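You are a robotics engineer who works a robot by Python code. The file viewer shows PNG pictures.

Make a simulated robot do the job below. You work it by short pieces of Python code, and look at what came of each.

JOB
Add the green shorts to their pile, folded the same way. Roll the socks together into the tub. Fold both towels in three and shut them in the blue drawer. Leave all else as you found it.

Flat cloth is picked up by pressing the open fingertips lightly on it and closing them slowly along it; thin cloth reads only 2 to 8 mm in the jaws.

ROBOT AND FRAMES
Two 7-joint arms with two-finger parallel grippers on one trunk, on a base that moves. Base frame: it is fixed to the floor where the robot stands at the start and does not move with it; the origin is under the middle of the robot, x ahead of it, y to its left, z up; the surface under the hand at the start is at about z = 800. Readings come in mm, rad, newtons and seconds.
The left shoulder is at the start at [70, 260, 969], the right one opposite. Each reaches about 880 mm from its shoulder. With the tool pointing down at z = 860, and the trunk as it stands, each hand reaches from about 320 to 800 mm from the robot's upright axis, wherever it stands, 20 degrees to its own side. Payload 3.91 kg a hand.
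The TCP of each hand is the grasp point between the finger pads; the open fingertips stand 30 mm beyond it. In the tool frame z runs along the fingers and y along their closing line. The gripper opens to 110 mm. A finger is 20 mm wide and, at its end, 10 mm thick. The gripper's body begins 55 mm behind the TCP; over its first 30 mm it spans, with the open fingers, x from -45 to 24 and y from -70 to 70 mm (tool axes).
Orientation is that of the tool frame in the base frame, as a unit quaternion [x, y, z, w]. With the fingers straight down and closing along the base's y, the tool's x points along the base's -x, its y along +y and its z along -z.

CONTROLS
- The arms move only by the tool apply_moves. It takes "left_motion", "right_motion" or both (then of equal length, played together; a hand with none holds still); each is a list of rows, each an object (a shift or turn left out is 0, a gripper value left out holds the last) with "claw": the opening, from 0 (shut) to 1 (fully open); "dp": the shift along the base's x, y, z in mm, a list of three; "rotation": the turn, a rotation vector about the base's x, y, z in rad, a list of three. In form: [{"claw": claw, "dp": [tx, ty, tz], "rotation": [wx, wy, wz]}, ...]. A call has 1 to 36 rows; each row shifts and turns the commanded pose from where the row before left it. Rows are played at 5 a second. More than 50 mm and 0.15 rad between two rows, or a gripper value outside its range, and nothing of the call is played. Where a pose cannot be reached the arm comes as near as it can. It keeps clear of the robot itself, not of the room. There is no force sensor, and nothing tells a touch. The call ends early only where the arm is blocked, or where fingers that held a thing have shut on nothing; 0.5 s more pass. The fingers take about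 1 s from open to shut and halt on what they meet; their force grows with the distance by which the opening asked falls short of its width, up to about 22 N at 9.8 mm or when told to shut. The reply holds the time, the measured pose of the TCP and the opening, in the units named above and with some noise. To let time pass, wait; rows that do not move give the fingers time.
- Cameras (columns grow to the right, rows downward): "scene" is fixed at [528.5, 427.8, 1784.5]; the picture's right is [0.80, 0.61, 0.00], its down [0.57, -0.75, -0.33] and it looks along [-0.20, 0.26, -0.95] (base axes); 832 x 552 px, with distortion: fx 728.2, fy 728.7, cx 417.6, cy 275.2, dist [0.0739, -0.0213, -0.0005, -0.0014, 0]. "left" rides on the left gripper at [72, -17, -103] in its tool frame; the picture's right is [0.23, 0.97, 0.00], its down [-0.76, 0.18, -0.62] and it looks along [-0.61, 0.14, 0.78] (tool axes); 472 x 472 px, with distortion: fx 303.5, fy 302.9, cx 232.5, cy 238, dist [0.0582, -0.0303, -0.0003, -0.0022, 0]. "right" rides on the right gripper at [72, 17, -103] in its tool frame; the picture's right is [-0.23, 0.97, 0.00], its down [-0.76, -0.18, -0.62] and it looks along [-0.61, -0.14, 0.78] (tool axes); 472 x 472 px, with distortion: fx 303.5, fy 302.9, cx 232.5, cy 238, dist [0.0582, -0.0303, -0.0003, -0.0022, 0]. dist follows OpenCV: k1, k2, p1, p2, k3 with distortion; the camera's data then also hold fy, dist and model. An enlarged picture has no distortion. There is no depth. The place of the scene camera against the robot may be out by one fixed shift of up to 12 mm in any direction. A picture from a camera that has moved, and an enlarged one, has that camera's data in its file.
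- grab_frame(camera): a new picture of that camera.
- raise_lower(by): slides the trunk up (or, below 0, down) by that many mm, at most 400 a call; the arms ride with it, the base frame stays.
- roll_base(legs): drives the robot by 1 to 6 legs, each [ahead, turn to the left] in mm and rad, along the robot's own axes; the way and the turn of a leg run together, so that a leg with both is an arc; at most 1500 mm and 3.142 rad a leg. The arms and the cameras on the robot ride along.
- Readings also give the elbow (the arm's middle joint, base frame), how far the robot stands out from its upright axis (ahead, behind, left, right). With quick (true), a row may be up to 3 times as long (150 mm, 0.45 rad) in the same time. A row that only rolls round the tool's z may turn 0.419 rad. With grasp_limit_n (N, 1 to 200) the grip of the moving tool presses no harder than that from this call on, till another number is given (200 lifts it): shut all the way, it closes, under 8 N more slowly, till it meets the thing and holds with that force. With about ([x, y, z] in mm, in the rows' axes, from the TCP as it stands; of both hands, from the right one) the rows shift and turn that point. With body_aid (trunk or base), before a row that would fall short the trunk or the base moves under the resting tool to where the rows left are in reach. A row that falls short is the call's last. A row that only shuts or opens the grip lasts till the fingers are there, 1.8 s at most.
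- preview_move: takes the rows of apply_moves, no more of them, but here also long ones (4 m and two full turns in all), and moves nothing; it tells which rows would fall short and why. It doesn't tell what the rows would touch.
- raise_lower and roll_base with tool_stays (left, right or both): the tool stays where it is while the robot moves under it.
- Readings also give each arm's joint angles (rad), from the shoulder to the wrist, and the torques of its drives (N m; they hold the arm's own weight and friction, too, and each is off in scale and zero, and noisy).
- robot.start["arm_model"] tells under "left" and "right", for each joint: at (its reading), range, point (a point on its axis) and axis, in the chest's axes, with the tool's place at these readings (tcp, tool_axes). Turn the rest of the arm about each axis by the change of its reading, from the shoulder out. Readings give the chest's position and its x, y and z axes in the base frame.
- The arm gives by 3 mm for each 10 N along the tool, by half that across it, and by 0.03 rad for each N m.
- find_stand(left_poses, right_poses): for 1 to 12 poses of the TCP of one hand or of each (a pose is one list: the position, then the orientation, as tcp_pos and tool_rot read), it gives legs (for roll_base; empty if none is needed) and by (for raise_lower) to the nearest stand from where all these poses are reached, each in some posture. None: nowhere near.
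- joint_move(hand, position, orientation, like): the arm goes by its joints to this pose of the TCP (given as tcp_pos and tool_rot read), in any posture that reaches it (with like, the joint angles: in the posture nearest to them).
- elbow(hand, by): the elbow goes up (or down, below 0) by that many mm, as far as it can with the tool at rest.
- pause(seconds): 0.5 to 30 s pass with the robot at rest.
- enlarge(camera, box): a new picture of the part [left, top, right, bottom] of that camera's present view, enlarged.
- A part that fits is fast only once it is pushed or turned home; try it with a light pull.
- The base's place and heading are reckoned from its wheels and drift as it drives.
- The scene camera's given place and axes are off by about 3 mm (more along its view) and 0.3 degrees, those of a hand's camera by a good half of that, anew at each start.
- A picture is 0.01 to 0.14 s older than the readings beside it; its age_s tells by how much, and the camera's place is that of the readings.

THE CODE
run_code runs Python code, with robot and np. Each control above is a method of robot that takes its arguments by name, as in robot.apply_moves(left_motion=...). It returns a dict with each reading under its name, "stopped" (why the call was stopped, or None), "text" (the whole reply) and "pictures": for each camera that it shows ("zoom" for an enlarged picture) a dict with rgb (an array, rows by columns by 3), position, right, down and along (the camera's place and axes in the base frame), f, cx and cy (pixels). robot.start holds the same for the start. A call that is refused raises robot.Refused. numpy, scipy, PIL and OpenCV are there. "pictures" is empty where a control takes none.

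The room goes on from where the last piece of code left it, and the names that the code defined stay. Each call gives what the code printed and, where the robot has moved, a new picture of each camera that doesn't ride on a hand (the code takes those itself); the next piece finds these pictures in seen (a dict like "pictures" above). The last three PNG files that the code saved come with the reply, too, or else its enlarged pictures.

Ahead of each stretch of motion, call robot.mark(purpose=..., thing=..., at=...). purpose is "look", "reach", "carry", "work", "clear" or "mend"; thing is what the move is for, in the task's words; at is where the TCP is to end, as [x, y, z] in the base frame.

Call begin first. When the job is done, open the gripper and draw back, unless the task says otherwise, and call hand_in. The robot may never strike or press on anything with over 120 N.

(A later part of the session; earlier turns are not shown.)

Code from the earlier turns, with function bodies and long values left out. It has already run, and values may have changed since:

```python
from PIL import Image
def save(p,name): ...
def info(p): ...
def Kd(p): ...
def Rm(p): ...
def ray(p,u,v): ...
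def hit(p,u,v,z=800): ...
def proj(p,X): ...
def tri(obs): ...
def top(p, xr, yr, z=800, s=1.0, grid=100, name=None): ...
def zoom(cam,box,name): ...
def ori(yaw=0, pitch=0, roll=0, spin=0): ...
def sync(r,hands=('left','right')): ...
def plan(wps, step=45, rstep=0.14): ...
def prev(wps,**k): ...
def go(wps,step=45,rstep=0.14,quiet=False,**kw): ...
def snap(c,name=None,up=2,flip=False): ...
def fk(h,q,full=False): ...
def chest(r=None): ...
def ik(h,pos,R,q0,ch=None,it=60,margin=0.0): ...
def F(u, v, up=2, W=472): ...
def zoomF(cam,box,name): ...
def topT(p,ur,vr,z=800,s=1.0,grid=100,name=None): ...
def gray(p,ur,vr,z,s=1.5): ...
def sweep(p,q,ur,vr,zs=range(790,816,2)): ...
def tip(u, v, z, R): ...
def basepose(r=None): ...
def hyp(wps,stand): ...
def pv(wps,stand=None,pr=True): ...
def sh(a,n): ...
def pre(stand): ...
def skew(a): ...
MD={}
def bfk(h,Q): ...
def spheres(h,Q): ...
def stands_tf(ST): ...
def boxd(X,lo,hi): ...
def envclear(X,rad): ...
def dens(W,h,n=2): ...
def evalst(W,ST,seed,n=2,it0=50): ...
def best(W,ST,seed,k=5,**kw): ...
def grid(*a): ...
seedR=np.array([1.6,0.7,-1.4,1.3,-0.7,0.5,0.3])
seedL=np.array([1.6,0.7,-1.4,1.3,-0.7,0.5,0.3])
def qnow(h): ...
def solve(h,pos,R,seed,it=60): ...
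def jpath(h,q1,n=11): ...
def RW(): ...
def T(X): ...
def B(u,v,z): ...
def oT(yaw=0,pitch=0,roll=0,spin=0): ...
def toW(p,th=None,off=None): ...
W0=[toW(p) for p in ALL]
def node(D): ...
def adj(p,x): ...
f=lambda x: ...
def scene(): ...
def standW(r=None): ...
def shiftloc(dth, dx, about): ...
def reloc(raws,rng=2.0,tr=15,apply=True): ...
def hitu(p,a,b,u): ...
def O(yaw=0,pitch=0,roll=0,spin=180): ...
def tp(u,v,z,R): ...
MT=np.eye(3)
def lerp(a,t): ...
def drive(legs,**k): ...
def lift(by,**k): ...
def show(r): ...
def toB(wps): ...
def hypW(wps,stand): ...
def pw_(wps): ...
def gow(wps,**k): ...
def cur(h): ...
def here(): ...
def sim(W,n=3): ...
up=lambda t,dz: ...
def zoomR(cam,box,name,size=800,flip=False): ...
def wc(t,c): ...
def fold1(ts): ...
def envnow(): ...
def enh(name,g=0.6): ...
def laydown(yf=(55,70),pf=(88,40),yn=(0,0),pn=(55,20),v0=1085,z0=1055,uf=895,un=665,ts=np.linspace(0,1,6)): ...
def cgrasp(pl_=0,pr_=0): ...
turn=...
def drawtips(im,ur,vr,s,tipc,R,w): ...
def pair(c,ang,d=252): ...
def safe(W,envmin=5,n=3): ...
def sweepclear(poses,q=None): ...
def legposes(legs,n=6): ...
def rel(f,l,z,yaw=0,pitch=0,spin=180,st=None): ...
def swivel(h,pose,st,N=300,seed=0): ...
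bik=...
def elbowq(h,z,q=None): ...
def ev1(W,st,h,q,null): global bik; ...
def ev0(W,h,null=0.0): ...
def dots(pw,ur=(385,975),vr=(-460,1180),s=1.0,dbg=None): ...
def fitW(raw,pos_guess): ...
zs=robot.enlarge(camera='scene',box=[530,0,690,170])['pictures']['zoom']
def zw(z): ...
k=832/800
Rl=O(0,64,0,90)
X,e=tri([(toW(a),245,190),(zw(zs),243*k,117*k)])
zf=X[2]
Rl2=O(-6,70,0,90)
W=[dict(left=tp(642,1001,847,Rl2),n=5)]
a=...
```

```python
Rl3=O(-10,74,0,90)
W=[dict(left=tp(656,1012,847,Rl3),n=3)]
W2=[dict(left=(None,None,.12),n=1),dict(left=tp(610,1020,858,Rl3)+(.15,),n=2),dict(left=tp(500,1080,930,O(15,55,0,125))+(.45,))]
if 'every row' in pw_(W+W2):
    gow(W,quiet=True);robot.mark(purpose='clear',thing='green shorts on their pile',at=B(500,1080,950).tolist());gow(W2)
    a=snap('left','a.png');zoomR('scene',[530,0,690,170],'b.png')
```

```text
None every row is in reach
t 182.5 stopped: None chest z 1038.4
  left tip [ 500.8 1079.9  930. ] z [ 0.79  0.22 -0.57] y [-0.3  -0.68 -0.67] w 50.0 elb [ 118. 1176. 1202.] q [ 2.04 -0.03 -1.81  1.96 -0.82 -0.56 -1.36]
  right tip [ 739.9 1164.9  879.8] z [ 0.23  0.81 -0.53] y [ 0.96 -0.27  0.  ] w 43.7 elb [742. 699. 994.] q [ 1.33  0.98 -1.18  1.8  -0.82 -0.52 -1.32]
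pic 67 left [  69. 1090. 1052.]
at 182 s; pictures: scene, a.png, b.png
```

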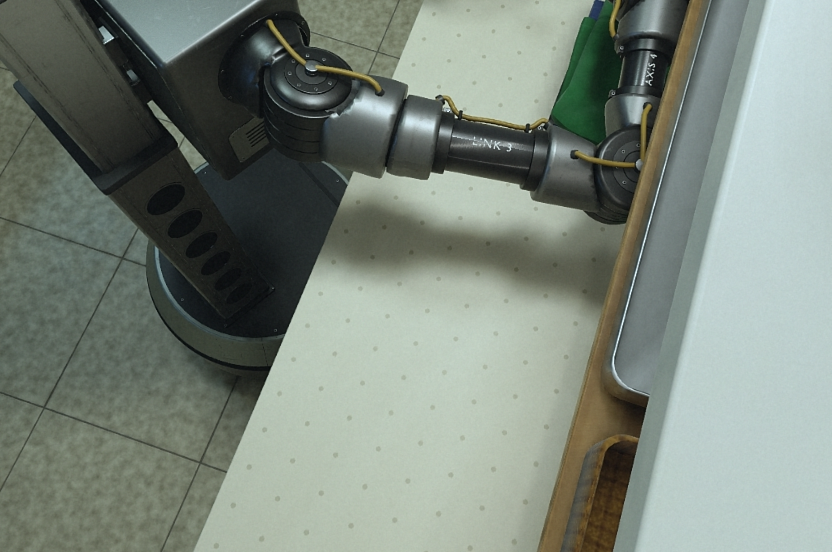

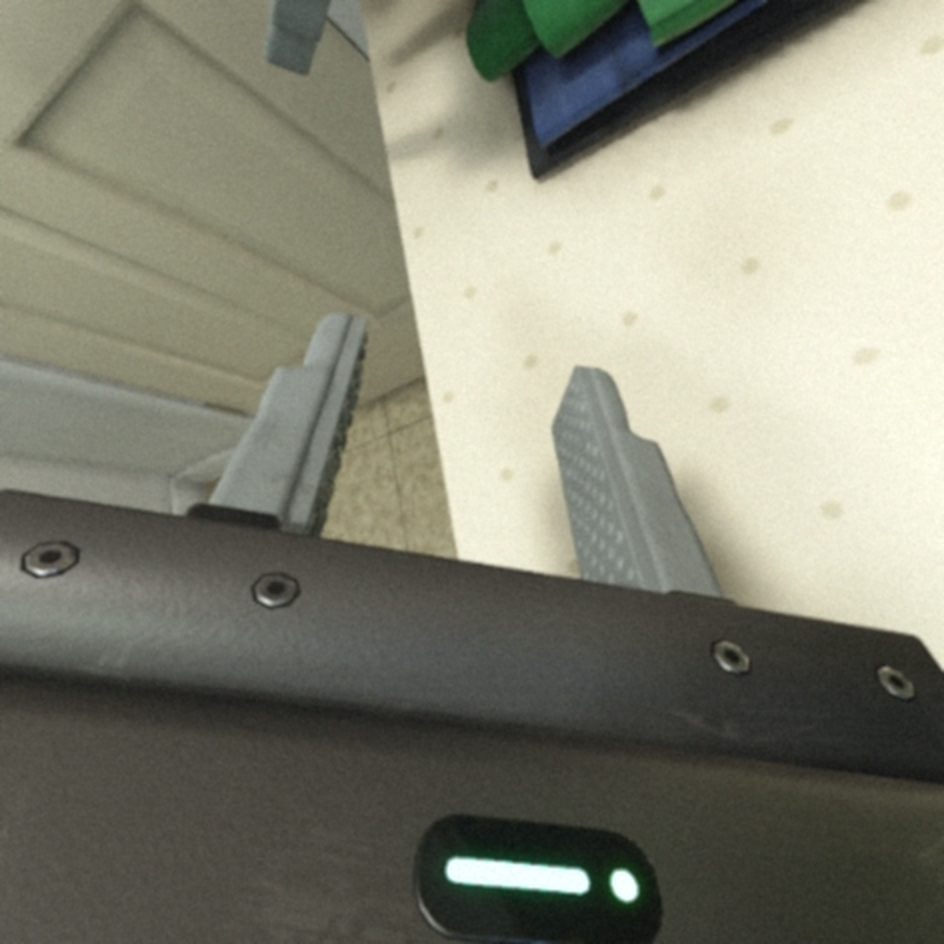

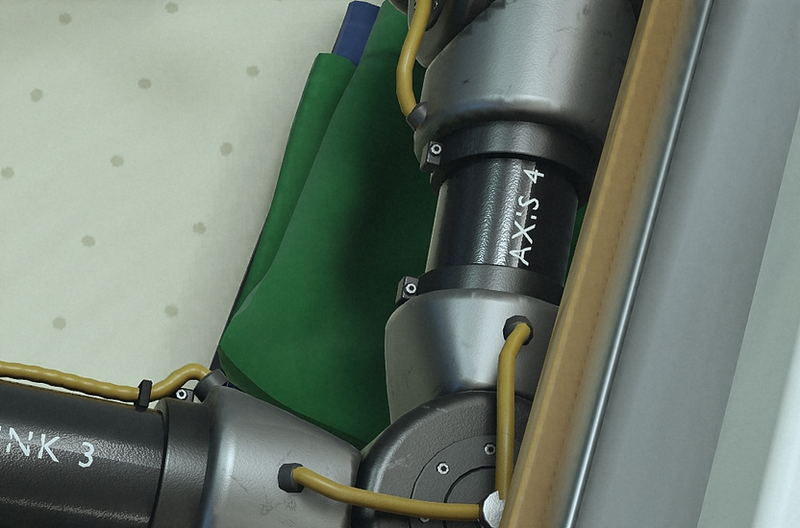

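```python
Wt=[dict(left=rel(450,150,970,-15,30,160),right=tp(600,1170,885,O(72,62))),dict(left=rel(430,230,980,0,15)+(.45,),right=rel(520,-60,900,15,55)),dict(right=rel(470,-150,960,0,20)+(.5,))]
r=sim(Wt);pw_(Wt);ev0([dict(right=w['right']) for w in Wt],'right')
X,rad=spheres('right',r['right']['Q'][-1]);print(X[0,4].round())
# socks
def sockA(pn=15,y=12):
    Rg=O(y,pn)
    return [dict(right=tp(690,-262,860,Rg)),dict(right=tp(690,-262,803,Rg)),dict(right=tp(600,-150,1000,O(y,5))),dict(right=tp(540,0,1220,O(y,5,0,100))),dict(right=tp(500,60,1200,O(y,0,0,20))),dict(right=tp(548,-235,815,O(-10,0,0,0)))]
ST=grid([30,70,110],[50,120,190,260],[-5,-15,-25,-35],[1038,1130])
r=best(sockA(),ST,dict(right=seedR),k=6)
```

```text
arms [134.0, 294.0, 189.0, 227.0]
left err [0.0, 0.0, 0.0, 0.0] env [145.0, 311.0, 357.0, 357.0] min [145.] q end [ 2.57  0.6  -2.03  2.31 -1.16  0.44  0.09]
right err [0.0, 0.0, 0.0, 0.0] env [46.0, 54.0, 137.0, 74.0] min [-18.] q end [ 2.48  0.36 -2.02  2.21 -1.07  0.28  0.23]
None every row is in reach
  null 0.0 err 0.0 env [46.0, 59.0, 78.0, 73.0, 22.0, 29.0, 116.0, 76.0, 52.0, 40.0] [ 2.29  0.41 -1.75  2.2  -1.35  0.26  0.22]
[ 305. -367.  279.]
[ 110.  260.  -15. 1130.] score 57.0 arms 200.0 ('r', 'err', 0.0, 'mar', 0.18, 'env', 37.0, 'tr', 52.0)
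[  70.  190.   -5. 1130.] score 57.0 arms 200.0 ('r', 'err', 0.0, 'mar', 0.17, 'env', 37.0, 'tr', 49.0)
[  70.  260.  -15. 1130.] score 55.0 arms 200.0 ('r', 'err', 0.0, 'mar', 0.16, 'env', 37.0, 'tr', 35.0)
[  30.  190.   -5. 1130.] score 53.0 arms 200.0 ('r', 'err', 0.0, 'mar', 0.16, 'env', 37.0, 'tr', 33.0)
[ 110.  260.   -5. 1130.] score 50.0 arms 200.0 ('r', 'err', 0.0, 'mar', 0.13, 'env', 37.0, 'tr', 84.0)
[ 110.  190.  -15. 1130.] score 50.0 arms 200.0 ('r', 'err', 0.0, 'mar', 0.21, 'env', 37.0, 'tr', 30.0)
right [ 1.79  0.58 -2.07  1.12 -1.04  0.3  -1.42] [ 1.89  0.69 -2.25  1.62 -1.09  0.22  2.39]
at 182 s; pictures: scene
```

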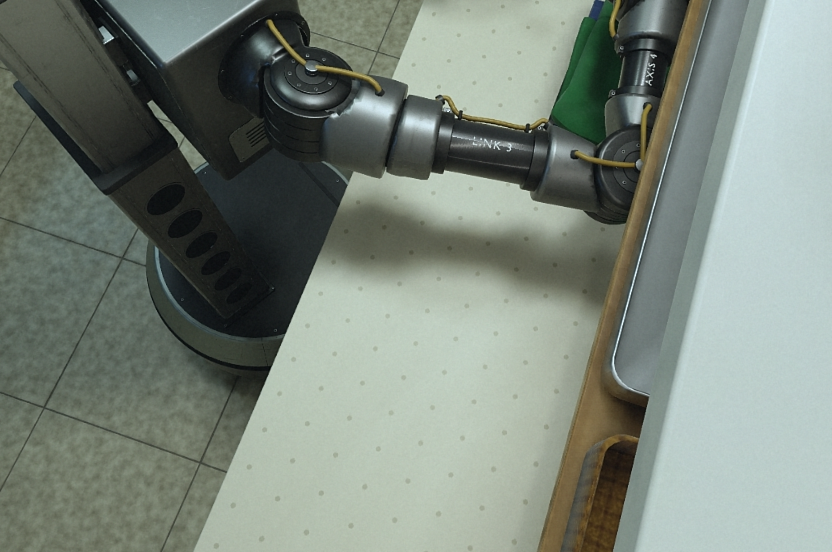

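```python
pl=snap('left','a.png');pr=snap('right','b.png');ps=snap('scene','c.png',up=1.5)
```

```text
pic 68 left [  69. 1090. 1052.]
pic 69 right [ 320. 1264. 1012.]
pic 70 scene [ 528.  428. 1784.]
at 182 s; pictures: a.png, b.png, c.png
```

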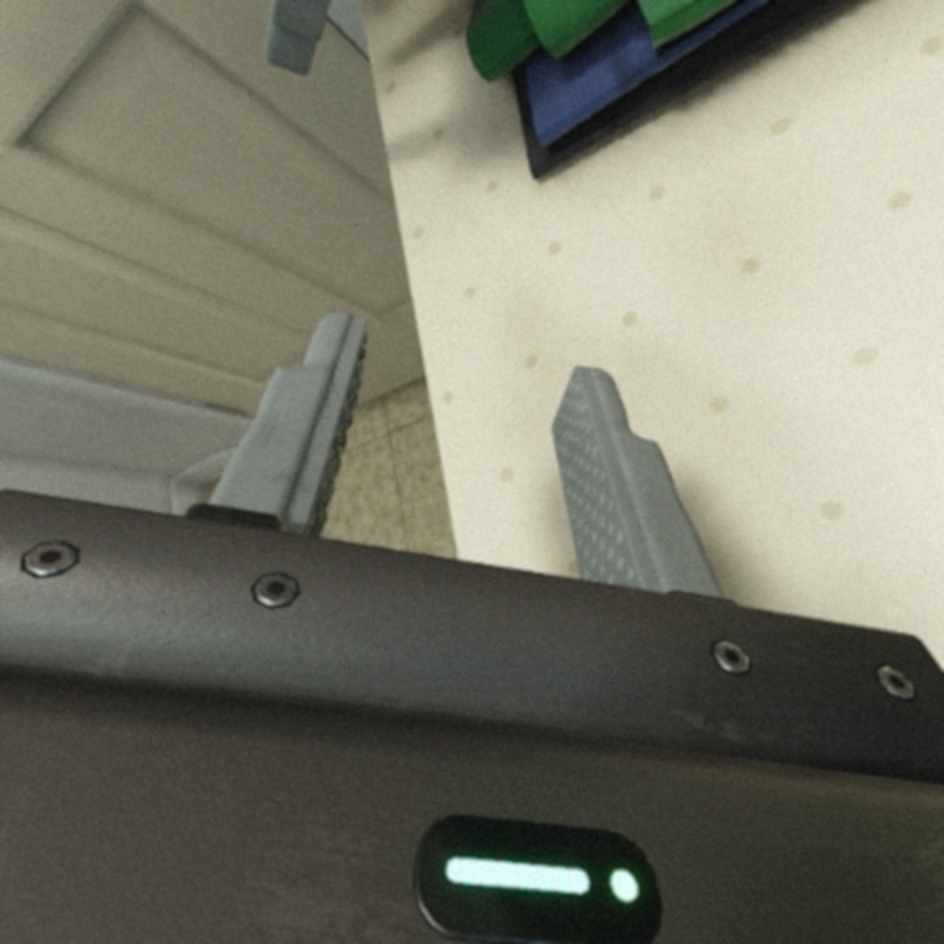

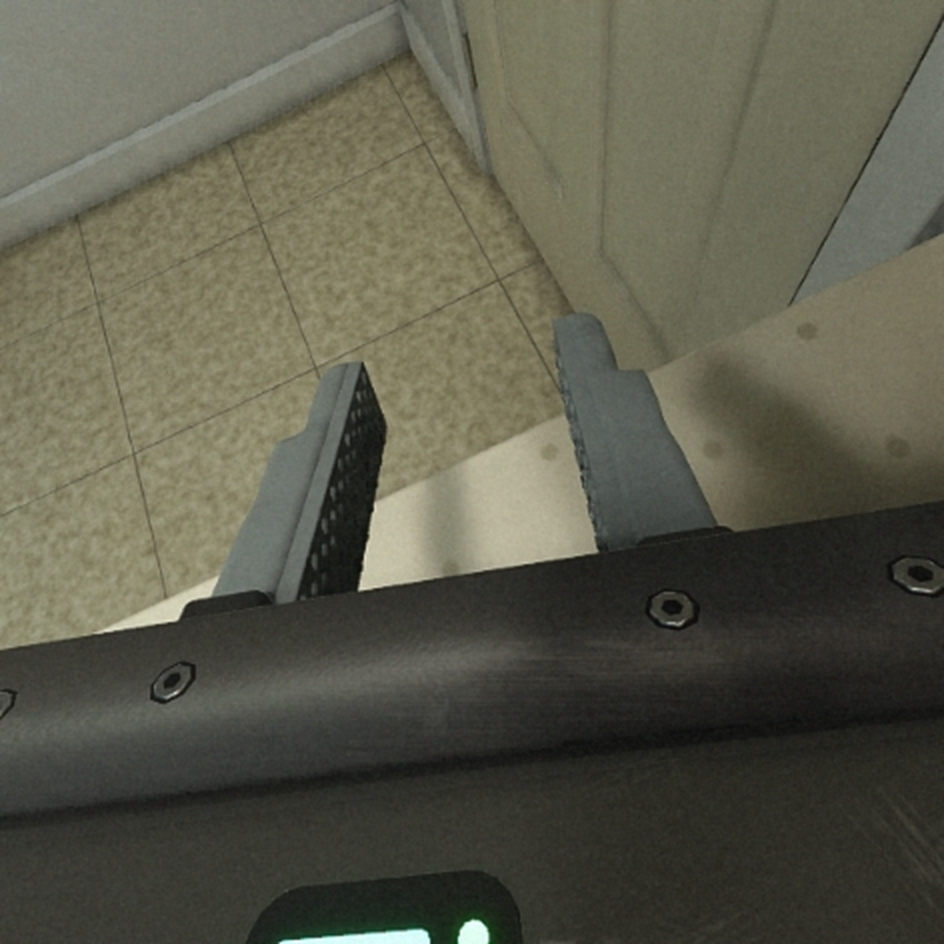

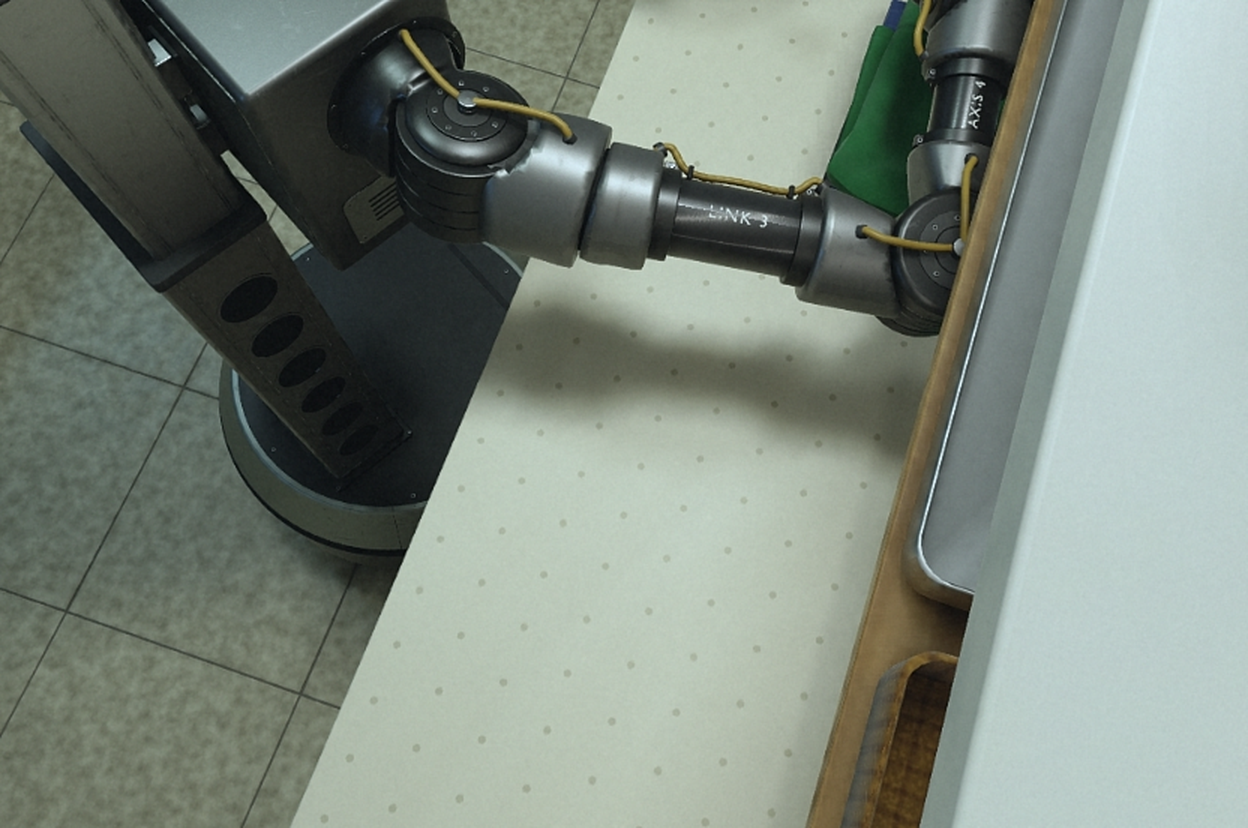

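```python
print(len(W0), [ (i,np.round(p['position']).tolist()) for i,p in enumerate(W0)])
Image.fromarray(W0[7]['rgb']).resize((944,944),Image.LANCZOS).save('a.png')
top(W0[7],(350,1000),(-480,250),803,1.4,grid=100,name='b.png')
p=toW(pr)
for px in [(400,52),(230,145),(80,215),(0,250),(490,175)]:
    print(px,hit(p,px[0]/2,px[1]/2,0).round())
```

```text
11 [(0, [450.0, 367.0, 1066.0]), (1, [372.0, -99.0, 1128.0]), (2, [636.0, 241.0, 1784.0]), (3, [358.0, 442.0, 1150.0]), (4, [281.0, -179.0, 1150.0]), (5, [636.0, 241.0, 1784.0]), (6, [292.0, 388.0, 1186.0]), (7, [323.0, -19.0, 1187.0]), (8, [636.0, 241.0, 1784.0]), (9, [-339.0, 375.0, 1023.0]), (10, [138.0, 487.0, 1128.0])]
(400, 52) [ 963. 2525.    0.]
(230, 145) [ 507. 2502.   -0.]
(80, 215) [ 111. 2512.    0.]
(0, 250) [-102. 2523.    0.]
(490, 175) [1000. 2078.    0.]
at 182 s; pictures: a.png, b.png
```

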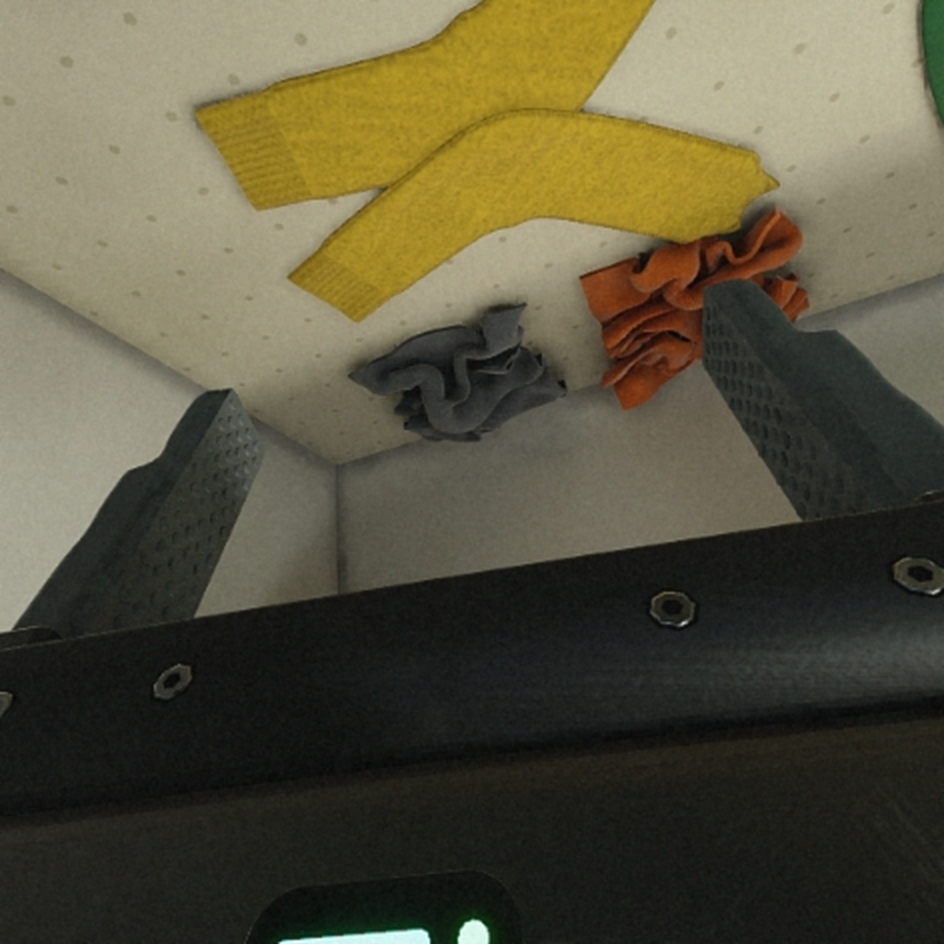

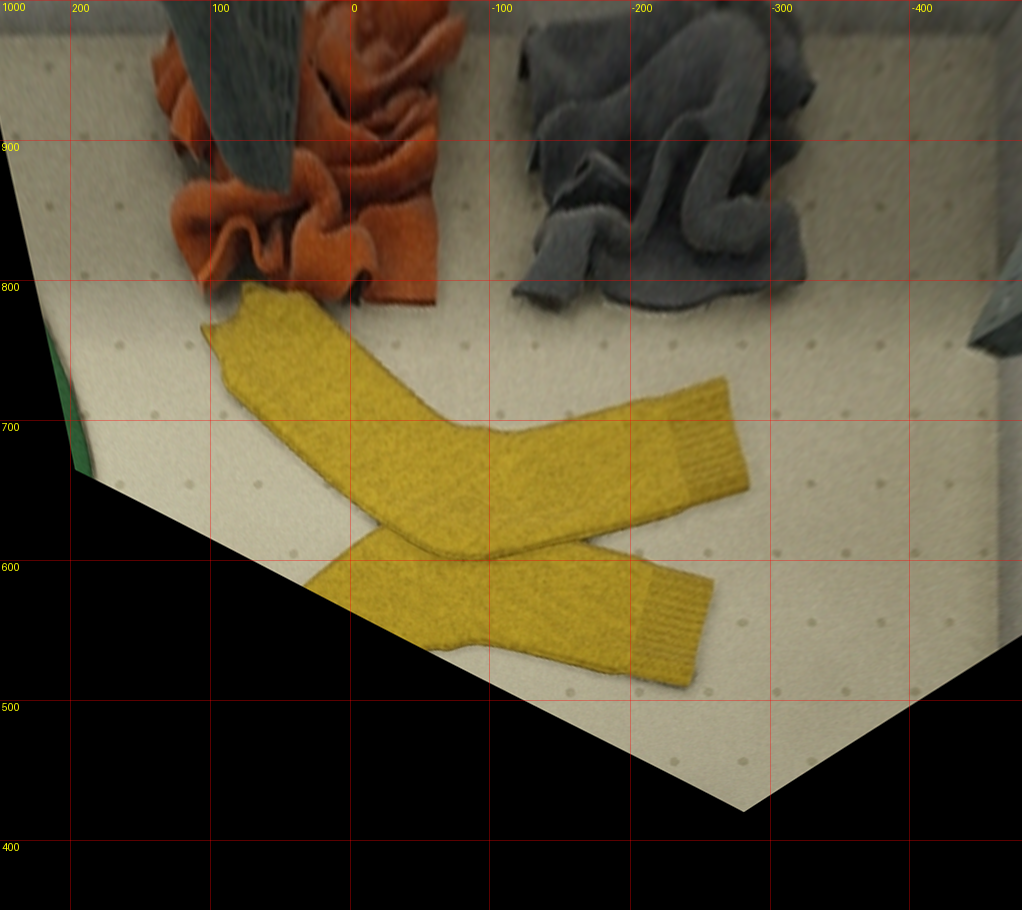

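```python
sweepclear(legposes([(0,28)],6))
robot.mark(purpose='clear',thing='green shorts',at=B(440,1420,905).tolist())
r=turn(28.5)
envnow()
Wt=[dict(left=rel(430,230,980,0,15)+(.45,),right=rel(600,-120,930,10,45)),dict(right=rel(470,-170,980,0,20)+(.55,))]
safe(Wt); ev0(Wt,'right')
```

```text
sweep {'left': [145.0, 145.0, 149.0, 159.0, 174.0, 194.0, 217.0], 'right': [45.0, 50.0, 60.0, 74.0, 74.0, 77.0, 83.0]}
t 184.4 stopped: None chest z 1038.4
  left tip [ 272.7 1223.8  929.9] z [ 0.58  0.57 -0.58] y [ 0.06 -0.74 -0.67] w 50.0 elb [-109. 1122. 1202.] q [ 2.04 -0.03 -1.81  1.96 -0.82 -0.56 -1.36]
  right tip [ 439.8 1414.   879.9] z [-0.19  0.83 -0.53] y [0.97 0.23 0.  ] w 43.7 elb [ 669. 1008.  994.] q [ 1.33  0.98 -1.18  1.8  -0.82 -0.53 -1.32]
  stand (odometry) [108. 711.] 89.6 [720.0, 280.0, 320.0, 640.0]
{'left': [802.0, 809.0, 795.0, 783.0, 755.0, 703.0, 627.0, 554.0, 526.0, 508.0, 507.0, 497.0, 452.0, 487.0, 485.0], 'right': [291.0, 245.0, 183.0, 131.0, 83.0, 117.0, 140.0, 159.0, 228.0, 284.0, 307.0, 352.0, 306.0, 386.0, 420.0]}
arms [133.0, 243.0, 246.0]
left err [0.0, 0.0, 0.0] env [219.0, 520.0, 520.0] min [219.] q end [ 2.57  0.6  -2.03  2.31 -1.16  0.44  0.09]
right err [0.0, 0.0, 0.0] env [83.0, 153.0, 145.0] min [68.] q end [ 2.49  0.43 -1.98  2.2  -1.14  0.33  0.16]
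None every row is in reach
  null 0.0 err 0.0 env [83.0, 79.0, 93.0, 146.0, 144.0, 137.0, 129.0] [ 2.26  0.48 -1.64  2.19 -1.47  0.3   0.15]
at 184 s; pictures: scene
```

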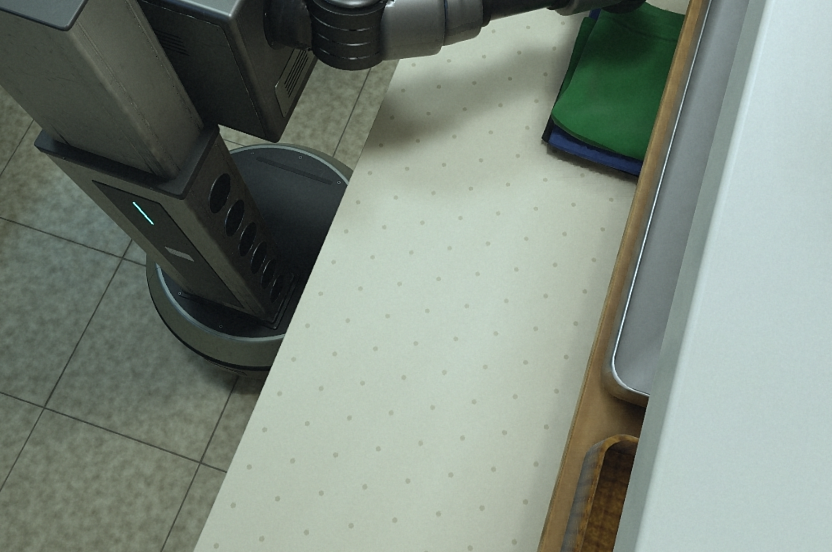

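```python
print(MD['left']['lo'],MD['left']['hi'],MD['right']['lo'],MD['right']['hi'],seedL,seedR)
def ikW(h,pose,st,seed,it=80,null=None):
    Rz,o=stands_tf(np.array([st],float));pt=(Rz[0].T@(MT@pose[0]-o[0]))[None];Rt=(Rz[0].T@MT@pose[1].as_matrix())[None]
    Q,e=bik(h,np.array([seed],float),pt,Rt,it) if null is None else bik(h,np.array([seed],float),pt,Rt,it,null=null)
    X,rad=spheres(h,Q);X=X@Rz[0].T+o[0];return Q[0],e[0],X[0,4],envclear(X,rad)[0]
st=[110,260,45,1130]
for f in(450,550):
  for z in(950,1100,1280):
    for h,yw,sd in(('left',-90,seedL),('right',90,seedR)):
        q,e,el,env=ikW(h,rel(f,0,z,yw,90,180,st),st,sd);print(f,z,h,q.round(2),round(e,1),el.round(),round(env))
```

```text
[-1.15192 -0.40143 -2.56563  0.03491 -1.46608 -2.00713 -3.00197] [2.96706 2.56563 2.56563 2.51327 1.46608 2.00713 3.00197] [-1.15192 -0.40143 -2.56563  0.03491 -1.46608 -2.00713 -3.00197] [2.96706 2.56563 2.56563 2.51327 1.46608 2.00713 3.00197] [ 1.6  0.7 -1.4  1.3 -0.7  0.5  0.3] [ 1.6  0.7 -1.4  1.3 -0.7  0.5  0.3]
450 950 left [ 1.09  0.78 -1.51  2.02 -0.04  0.33 -2.02] 0.0 [-13. 849. 997.] 125
450 950 right [ 1.09  0.78 -1.51  2.02 -0.04  0.33 -2.02] 0.0 [699. 138. 997.] 73
450 1100 left [ 1.37  0.81 -1.38  2.16 -0.14  0.23 -1.67] 0.0 [  -6.  869. 1078.] 275
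450 1100 right [ 1.37  0.81 -1.38  2.16 -0.14  0.22 -1.67] 0.0 [ 719.  144. 1078.] -10
450 1280 left [ 1.73  0.76 -1.23  2.06 -0.25  0.29 -1.24] 0.0 [   9.  867. 1188.] 292
450 1280 right [ 1.73  0.76 -1.23  2.06 -0.25  0.29 -1.24] 0.0 [ 717.  159. 1188.] -67
550 950 left [ 1.21  0.65 -1.57  1.65  0.    0.57 -1.93] 0.0 [  43.  850. 1018.] 122
550 950 right [ 1.21  0.65 -1.57  1.65  0.    0.57 -1.93] 0.0 [ 700.  193. 1018.] 53
550 1100 left [ 1.45  0.7  -1.46  1.79 -0.09  0.48 -1.67] 0.0 [  39.  866. 1095.] 225
550 1100 right [ 1.45  0.7  -1.46  1.79 -0.09  0.48 -1.67] 0.0 [ 716.  189. 1095.] -26
550 1280 left [ 1.76  0.65 -1.35  1.69 -0.2   0.54 -1.35] 0.0 [  50.  860. 1196.] 221
550 1280 right [ 1.76  0.65 -1.35  1.69 -0.2   0.54 -1.35] 0.0 [ 710.  200. 1196.] -60
at 184 s; pictures: none, as the robot has not moved
```

```python
Wt=[dict(left=rel(480,130,960,-40,32,230),right=rel(600,-120,935,10,42,130)),
    dict(left=rel(460,170,980,-65,30,295),right=rel(520,-160,970,15,20,65)),
    dict(left=rel(440,170,990,-90,30,360)+(.5,),right=rel(470,-200,990,25,5,0)+(.5,))]
ok=safe(Wt)
if ok:
    robot.mark(purpose='reach',thing='socks',at=B(690,-255,830).tolist())
    gow(Wt)
    envnow()
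    sweepclear(legposes([(-450,0),(0,-104)],8))
    print(here())
```

```text
arms [133.0, 174.0, 264.0, 298.0]
left err [0.0, 0.0, 0.0, 0.0] env [219.0, 457.0, 524.0, 527.0] min [219.] q end [ 2.27  0.83 -1.81  2.09 -0.98  0.65  1.56]
right err [0.0, 0.0, 0.0, 0.0] env [83.0, 153.0, 135.0, 127.0] min [70.] q end [ 2.48  0.48 -2.07  1.97 -1.17  0.64  2.59]
None every row is in reach
t 191.3 stopped: None chest z 1038.3
  left tip [ -54.2 1153.8  989.4] z [ 0.5  -0.   -0.87] y [0.02 1.   0.  ] w 56.1 elb [-406. 1019. 1193.] q [ 2.18  0.84 -1.66  2.09 -1.09  0.63  1.54]
  right tip [ 316.3 1178.   989.9] z [-0.03  0.08 -1.  ] y [-0.91 -0.41 -0.  ] w 53.8 elb [ 528. 1008. 1294.] q [ 2.44  0.49 -1.99  1.96 -1.25  0.63  2.57]
{'left': [802.0, 884.0, 946.0, 1010.0, 1057.0, 1007.0, 933.0, 862.0, 831.0, 811.0, 784.0, 785.0, 883.0, 786.0, 782.0], 'right': [290.0, 260.0, 218.0, 179.0, 122.0, 220.0, 293.0, 348.0, 343.0, 358.0, 406.0, 338.0, 345.0, 394.0, 411.0]}
sweep {'left': [527.0, 528.0, 529.0, 530.0, 531.0, 532.0, 533.0, 534.0, 535.0, 454.0, 367.0, 302.0, 272.0, 242.0, 166.0, 112.0, 71.0], 'right': [122.0, 123.0, 124.0, 125.0, 126.0, 128.0, 129.0, 130.0, 131.0, 75.0, 43.0, 38.0, 59.0, 58.0, 74.0, 115.0, 173.0]}
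[np.float64(107.9034187602303), np.float64(711.069889783301), np.float64(88.86548782021616), 1038.3]
at 191 s; pictures: scene
```

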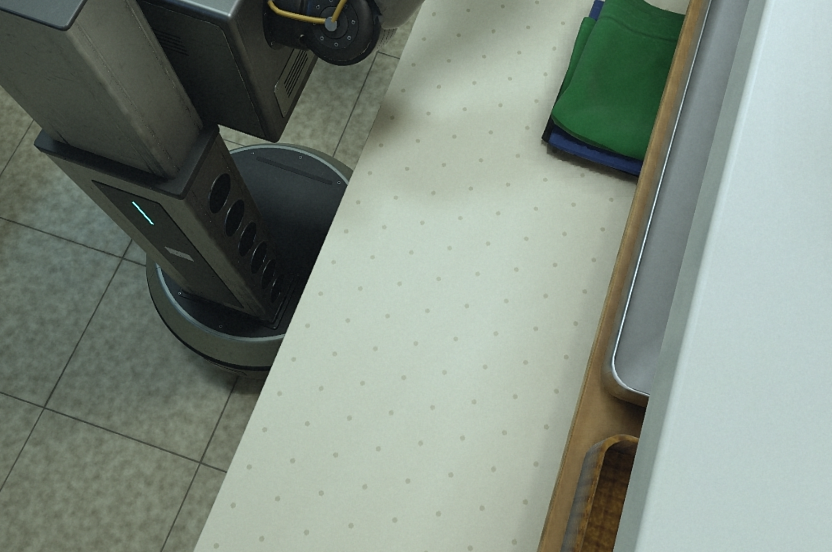

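```python
Ws=[dict(right=tp(650,-230,900,O(12.5,0,0,0))),dict(right=tp(687,-258,800,O(12.5,0,0,0))),dict(right=tp(630,-170,950,O(12.5,0,0,0))),
    dict(right=tp(560,-70,1120,O(12.5,0,0,20))),dict(right=tp(530,0,1215,O(12.5,0,0,90))),dict(right=tp(520,30,1200,O(12.5,0,0,155))),
    dict(right=tp(575,-130,950,O(12.5,0,0,155))),dict(right=tp(556,-215,803,O(12.5,0,0,155))),dict(right=tp(560,-100,1000,O(12.5,0,0,155))),
    dict(right=tp(530,50,1200,O(12.5,0,0,242)))]
res=best(Ws,grid([40,70,100],[100,140,180,220,260],[-25,-15,-5,5],[1040,1085,1130,1180]),dict(right=qnow('right')),k=12)
```

```text
[  70.  140.   -5. 1130.] score 38.0 arms 200.0 ('r', 'err', 0.0, 'mar', 0.22, 'env', 18.0, 'tr', 22.0)
[ 100.  180.   -5. 1085.] score 38.0 arms 200.0 ('r', 'err', 0.0, 'mar', 0.09, 'env', 18.0, 'tr', 36.0)
[  40.  180.   -5. 1130.] score 37.0 arms 200.0 ('r', 'err', 0.0, 'mar', 0.13, 'env', 17.0, 'tr', 24.0)
[  40.  140.   -5. 1180.] score 37.0 arms 200.0 ('r', 'err', 0.0, 'mar', 0.22, 'env', 17.0, 'tr', 24.0)
[ 100.  140.   -5. 1085.] score 37.0 arms 200.0 ('r', 'err', 0.0, 'mar', 0.1, 'env', 17.0, 'tr', 23.0)
[  70.  180.   -5. 1130.] score 37.0 arms 200.0 ('r', 'err', 0.0, 'mar', 0.21, 'env', 17.0, 'tr', 36.0)
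[ 100.  220.  -15. 1130.] score 36.0 arms 200.0 ('r', 'err', 0.0, 'mar', 0.22, 'env', 16.0, 'tr', 26.0)
[  70.  100.   -5. 1180.] score 36.0 arms 200.0 ('r', 'err', 0.0, 'mar', 0.26, 'env', 16.0, 'tr', 18.0)
[ 100.  180.  -15. 1180.] score 35.0 arms 200.0 ('r', 'err', 0.0, 'mar', 0.25, 'env', 15.0, 'tr', 23.0)
[ 100.  220.   -5. 1085.] score 35.0 arms 200.0 ('r', 'err', 0.0, 'mar', 0.08, 'env', 16.0, 'tr', 47.0)
[  40.  140.    5. 1130.] score 35.0 arms 200.0 ('r', 'err', 0.0, 'mar', 0.18, 'env', 15.0, 'tr', 48.0)
[ 100.  140.   -5. 1130.] score 35.0 arms 200.0 ('r', 'err', 0.0, 'mar', 0.19, 'env', 15.0, 'tr', 34.0)
right [ 1.99  0.48 -2.23  1.38 -1.19  0.45  2.12] [ 2.69 -0.04 -2.22  1.46 -1.06  1.19 -1.54]
at 191 s; pictures: none, as the robot has not moved
```

```python
sweepclear(legposes([(-520,0),(0,-96)],8))
robot.mark(purpose='reach',thing='socks',at=B(540,-65,1060).tolist())
h0=standW()[1]
r=drive([(-520,0),(0,-97.8)])
shiftloc(np.radians(-(standW()[1]-h0)*0.02),[0,0],standW()[0])
lift(72)
pr=snap('right','a.png',flip=True);pl=snap('left','b.png',flip=True)
reloc([pr,pl],rng=3,tr=21,apply=False)
```

```text
sweep {'left': [527.0, 528.0, 529.0, 530.0, 531.0, 533.0, 534.0, 535.0, 536.0, 463.0, 381.0, 315.0, 277.0, 271.0, 200.0, 139.0, 99.0], 'right': [122.0, 123.0, 125.0, 126.0, 127.0, 128.0, 130.0, 131.0, 132.0, 80.0, 48.0, 38.0, 51.0, 60.0, 65.0, 91.0, 133.0]}
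t 198.5 stopped: None chest z 1038.3
  left tip [561.  270.7 988.9] z [-0.1  -0.49 -0.87] y [ 0.98 -0.2  -0.  ] w 56.1 elb [ 492.  641. 1193.] q [ 2.17  0.84 -1.66  2.09 -1.09  0.63  1.54]
  right tip [518.3 -98.3 990.3] z [ 0.09  0.02 -1.  ] y [-0.24  0.97 -0.  ] w 53.8 elb [ 313. -276. 1294.] q [ 2.43  0.49 -1.98  1.96 -1.26  0.63  2.57]
  stand (odometry) [ 96. 192.] -11.2 [510.0, 280.0, 590.0, 490.0]
t 200.0 stopped: None chest z 1110.4
  left tip [ 558.2  287.2 1060.5] z [-0.08 -0.49 -0.87] y [ 0.99 -0.16 -0.  ] w 56.1 elb [ 476.  655. 1265.] q [ 2.17  0.84 -1.66  2.09 -1.09  0.63  1.54]
  right tip [ 528.8  -83.3 1061. ] z [ 0.08  0.02 -1.  ] y [-0.27  0.96 -0.  ] w 53.8 elb [ 330. -268. 1366.] q [ 2.43  0.49 -1.99  1.96 -1.25  0.62  2.57]
pic 71 right [ 447.   47. 1187.]
pic 72 left [ 400.  566. 1140.]
reloc dots 74 / 80 dth 0.19 shift [ 1.4 -6.2] rms 1.25
at 200 s; pictures: scene, a.png, b.png
```

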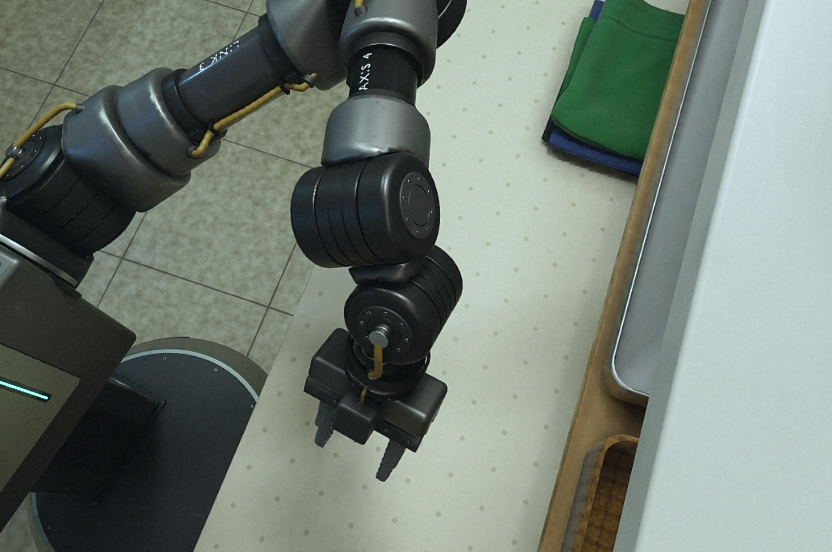

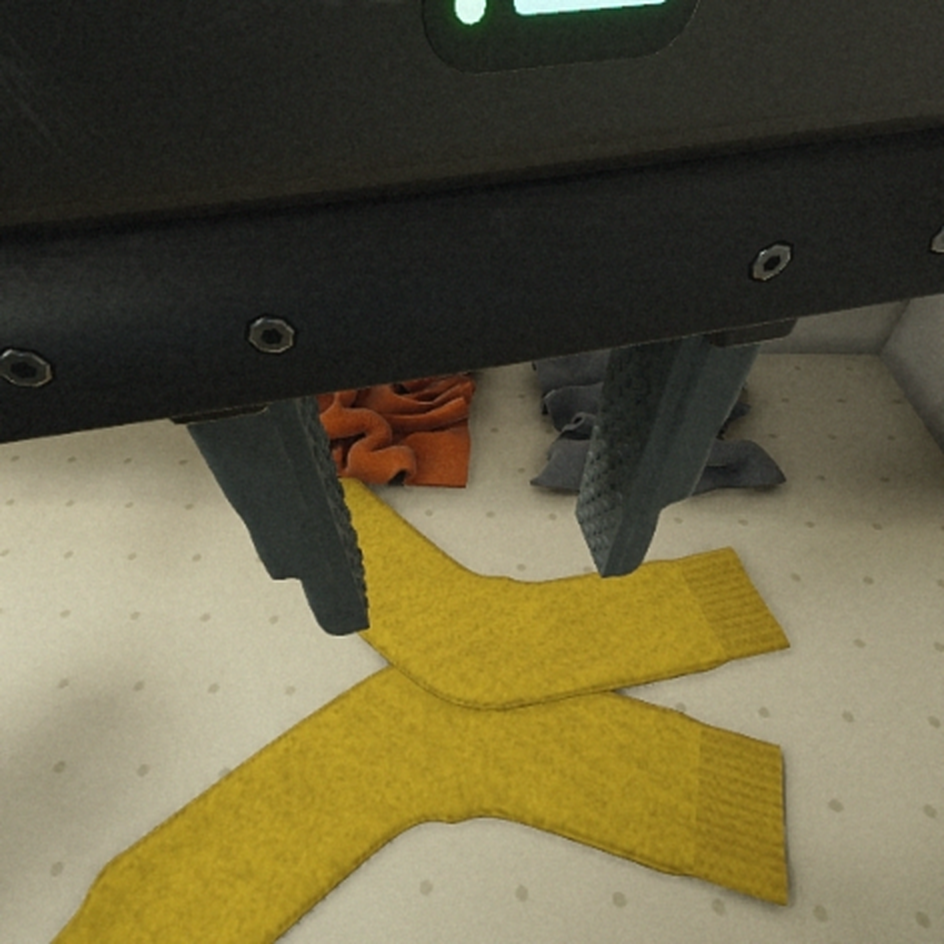

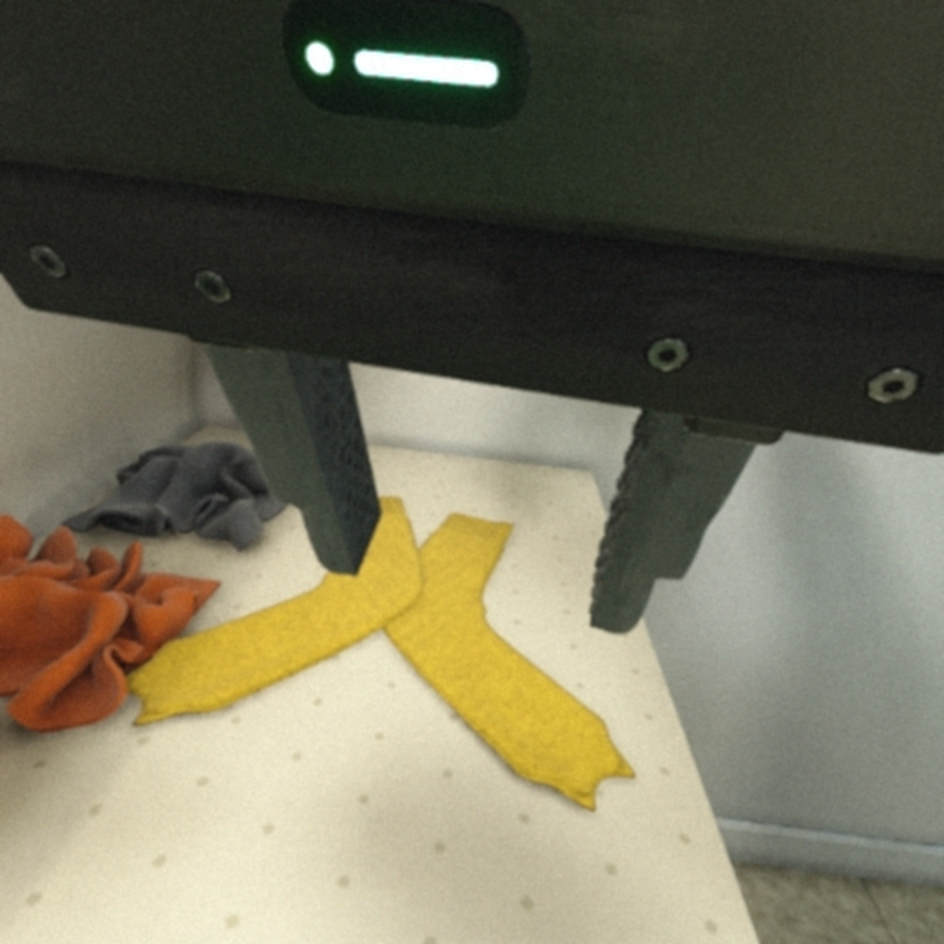

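```python
reloc([pr,pl],rng=3,tr=21)
PR=toW(pr);PL=toW(pl)
top(PR,(400,830),(-340,160),803,2,grid=50,name='a.png')
top(PL,(380,830),(-340,200),803,1.8,grid=50,name='b.png')
zoomR('right',[60,10,160,110],'c.png',800,True)
```

```text
reloc dots 74 / 80 dth 0.19 shift [ 1.4 -6.2] rms 1.25
  stand [ 97. 185.] -8.9
at 200 s; pictures: a.png, b.png, c.png
```

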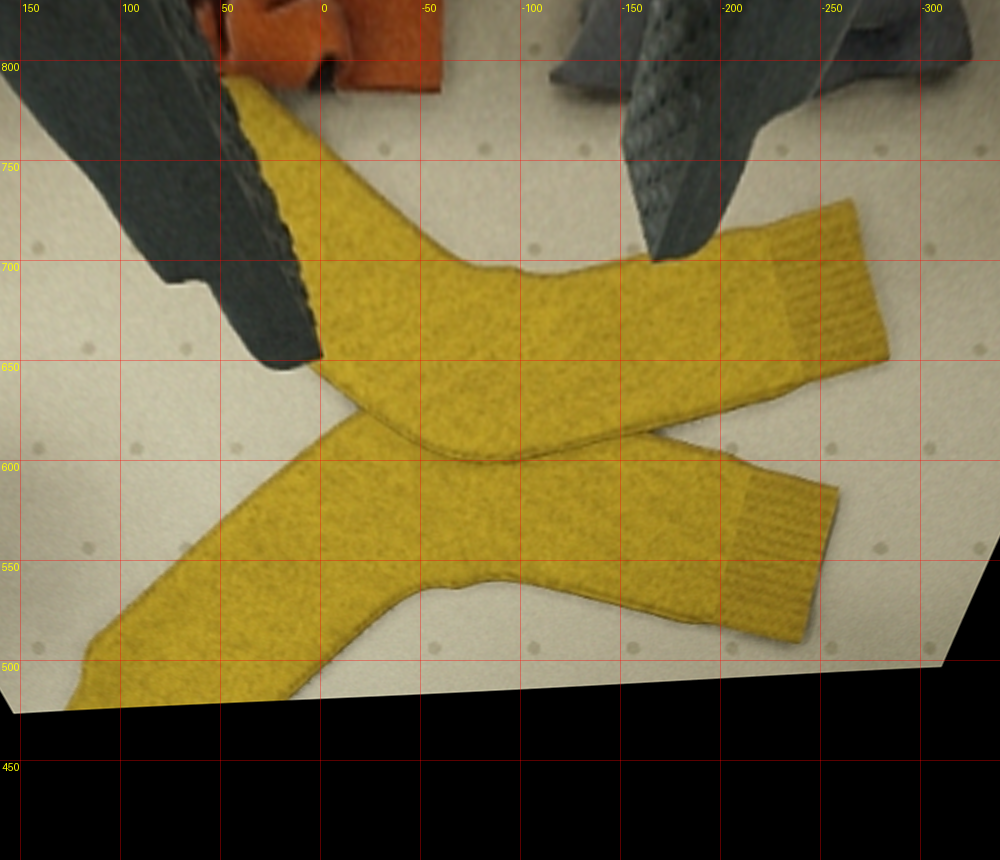

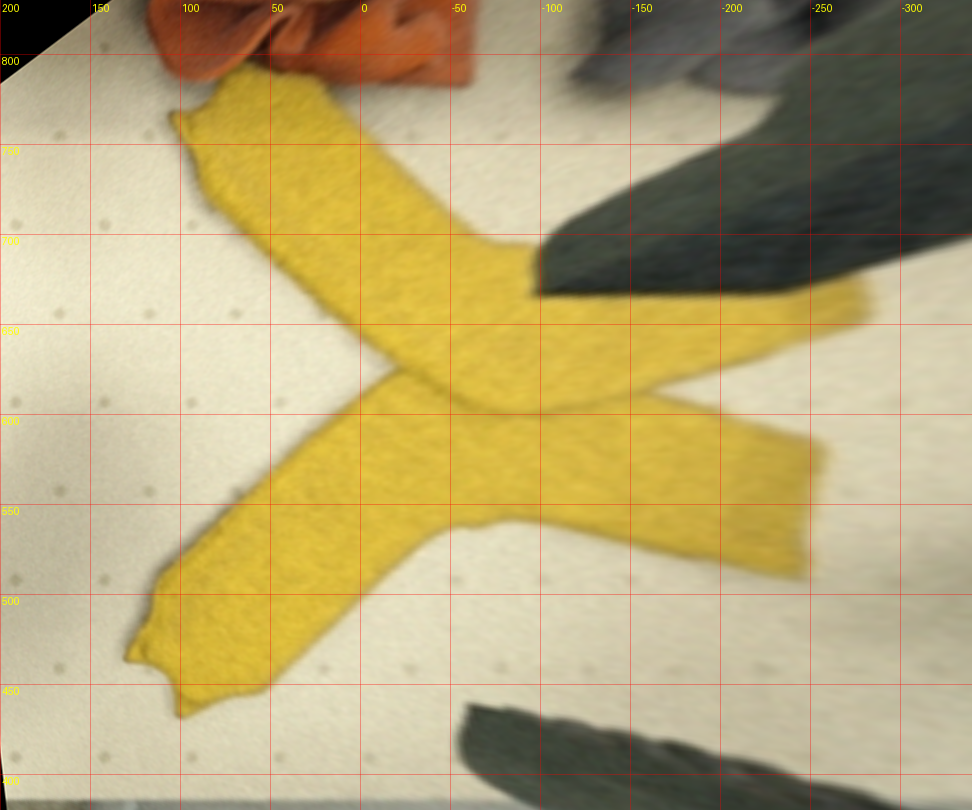

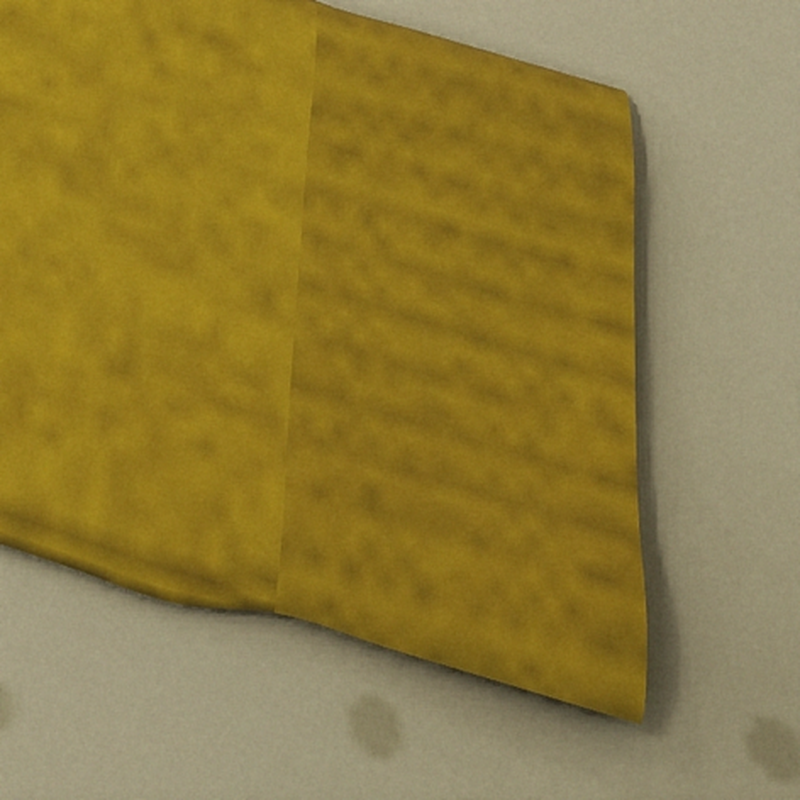

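```python
def dv(a): return np.array([np.cos(np.radians(a)),np.sin(np.radians(a))])
def epose(inner,a,w,zi,tilt,spin,pitch=0):
    # inner: (u,v) of the inner finger's face; a: direction into the cloth; zi: height of the inner finger's lowest edge
    c=np.array(inner,float)-dv(a)*w/2*np.cos(np.radians(tilt))
    return tp(c[0],c[1],zi-w/2*np.sin(np.radians(tilt)),O(a-90,pitch,tilt,spin))+(max(w,0)/110,)
EA=np.array([690.5,-274.7]);aA=103.2;IA=EA+45*dv(aA)
EB=np.array([547.3,-250]);aB=76.9;IB=EB+45*dv(aB)
Wt=[dict(right=tp(625,-215,905,O(13,3,2,0))),dict(right=epose(IA,aA,54,830,3,0)),dict(right=epose(IA,aA,54,809,3,0),n=2)]
if safe(Wt):
    robot.mark(purpose='reach',thing='socks',at=B(*Wt[-1]['right'][0]).tolist())
    gow(Wt);envnow()
    pr=snap('right','a.png',flip=True)
    im=top(toW(pr),(620,760),(-330,-190),803,5,grid=20);t=Wt[-1]['right'];drawtips(im,(620,760),(-330,-190),5,t[0]+30*t[1].as_matrix()[:,2],t[1],54).save('b.png')
```

```text
arms [298.0, 360.0, 360.0, 360.0]
right err [0.0, 0.0, 0.0, 0.0] env [118.0, 53.0, 2.0, 11.0] min [2.] q end [ 1.78  0.43 -2.23  1.01 -1.16  0.51  1.8 ]
None every row is in reach
NOT RUN: too near the room
at 200 s; pictures: scene
```

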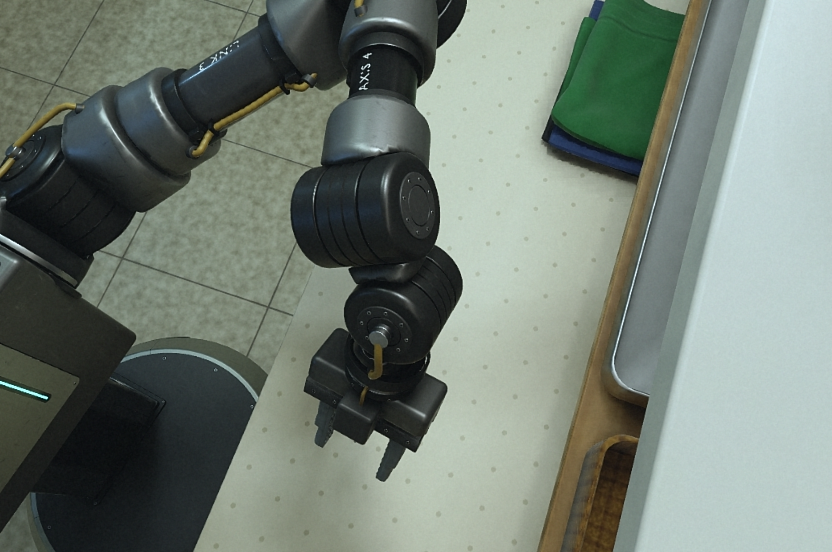

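```python
Wt=[dict(right=tp(620,-210,890,O(13,6,2,0))),dict(right=epose(IA,aA,54,826,3,0,6)),dict(right=epose(IA,aA,54,810,3,0,6),n=2)]
if safe(Wt):
    robot.mark(purpose='reach',thing='socks',at=B(*Wt[-1]['right'][0]).tolist())
    gow(Wt);envnow()
    pr=snap('right','a.png',flip=True)
    im=top(toW(pr),(620,760),(-330,-190),803,5,grid=20);t=Wt[-1]['right'];drawtips(im,(620,760),(-330,-190),5,t[0]+30*t[1].as_matrix()[:,2],t[1],54).save('b.png')
```

```text
arms [298.0, 360.0, 360.0, 360.0]
right err [0.0, 0.0, 0.0, 0.0] env [118.0, 63.0, 27.0, 32.0] min [27.] q end [ 1.78  0.55 -2.13  1.17 -1.1   0.36  1.86]
None every row is in reach
t 203.4 stopped: None chest z 1109.7
  left tip [ 558.8  282.5 1061.2] z [-0.08 -0.49 -0.87] y [ 0.99 -0.16  0.  ] w 56.1 elb [ 475.  650. 1265.] q [ 2.18  0.84 -1.66  2.09 -1.09  0.64  1.54]
  right tip [ 685.2 -257.8  809.7] z [ 0.09  0.08 -0.99] y [-0.23  0.97  0.05] w 53.8 elb [ 426. -307. 1173.] q [ 1.81  0.54 -2.19  1.2  -1.04  0.39  1.9 ]
{'left': [440.0, 394.0, 328.0, 261.0, 178.0, 181.0, 160.0, 133.0, 92.0, 110.0, 83.0, 158.0, 117.0, 143.0, 160.0], 'right': [520.0, 466.0, 390.0, 314.0, 222.0, 171.0, 97.0, 33.0, 71.0, 142.0, 191.0, 192.0, 207.0, 262.0, 300.0]}
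pic 73 right [647. -69. 935.]
at 203 s; pictures: scene, a.png, b.png
```

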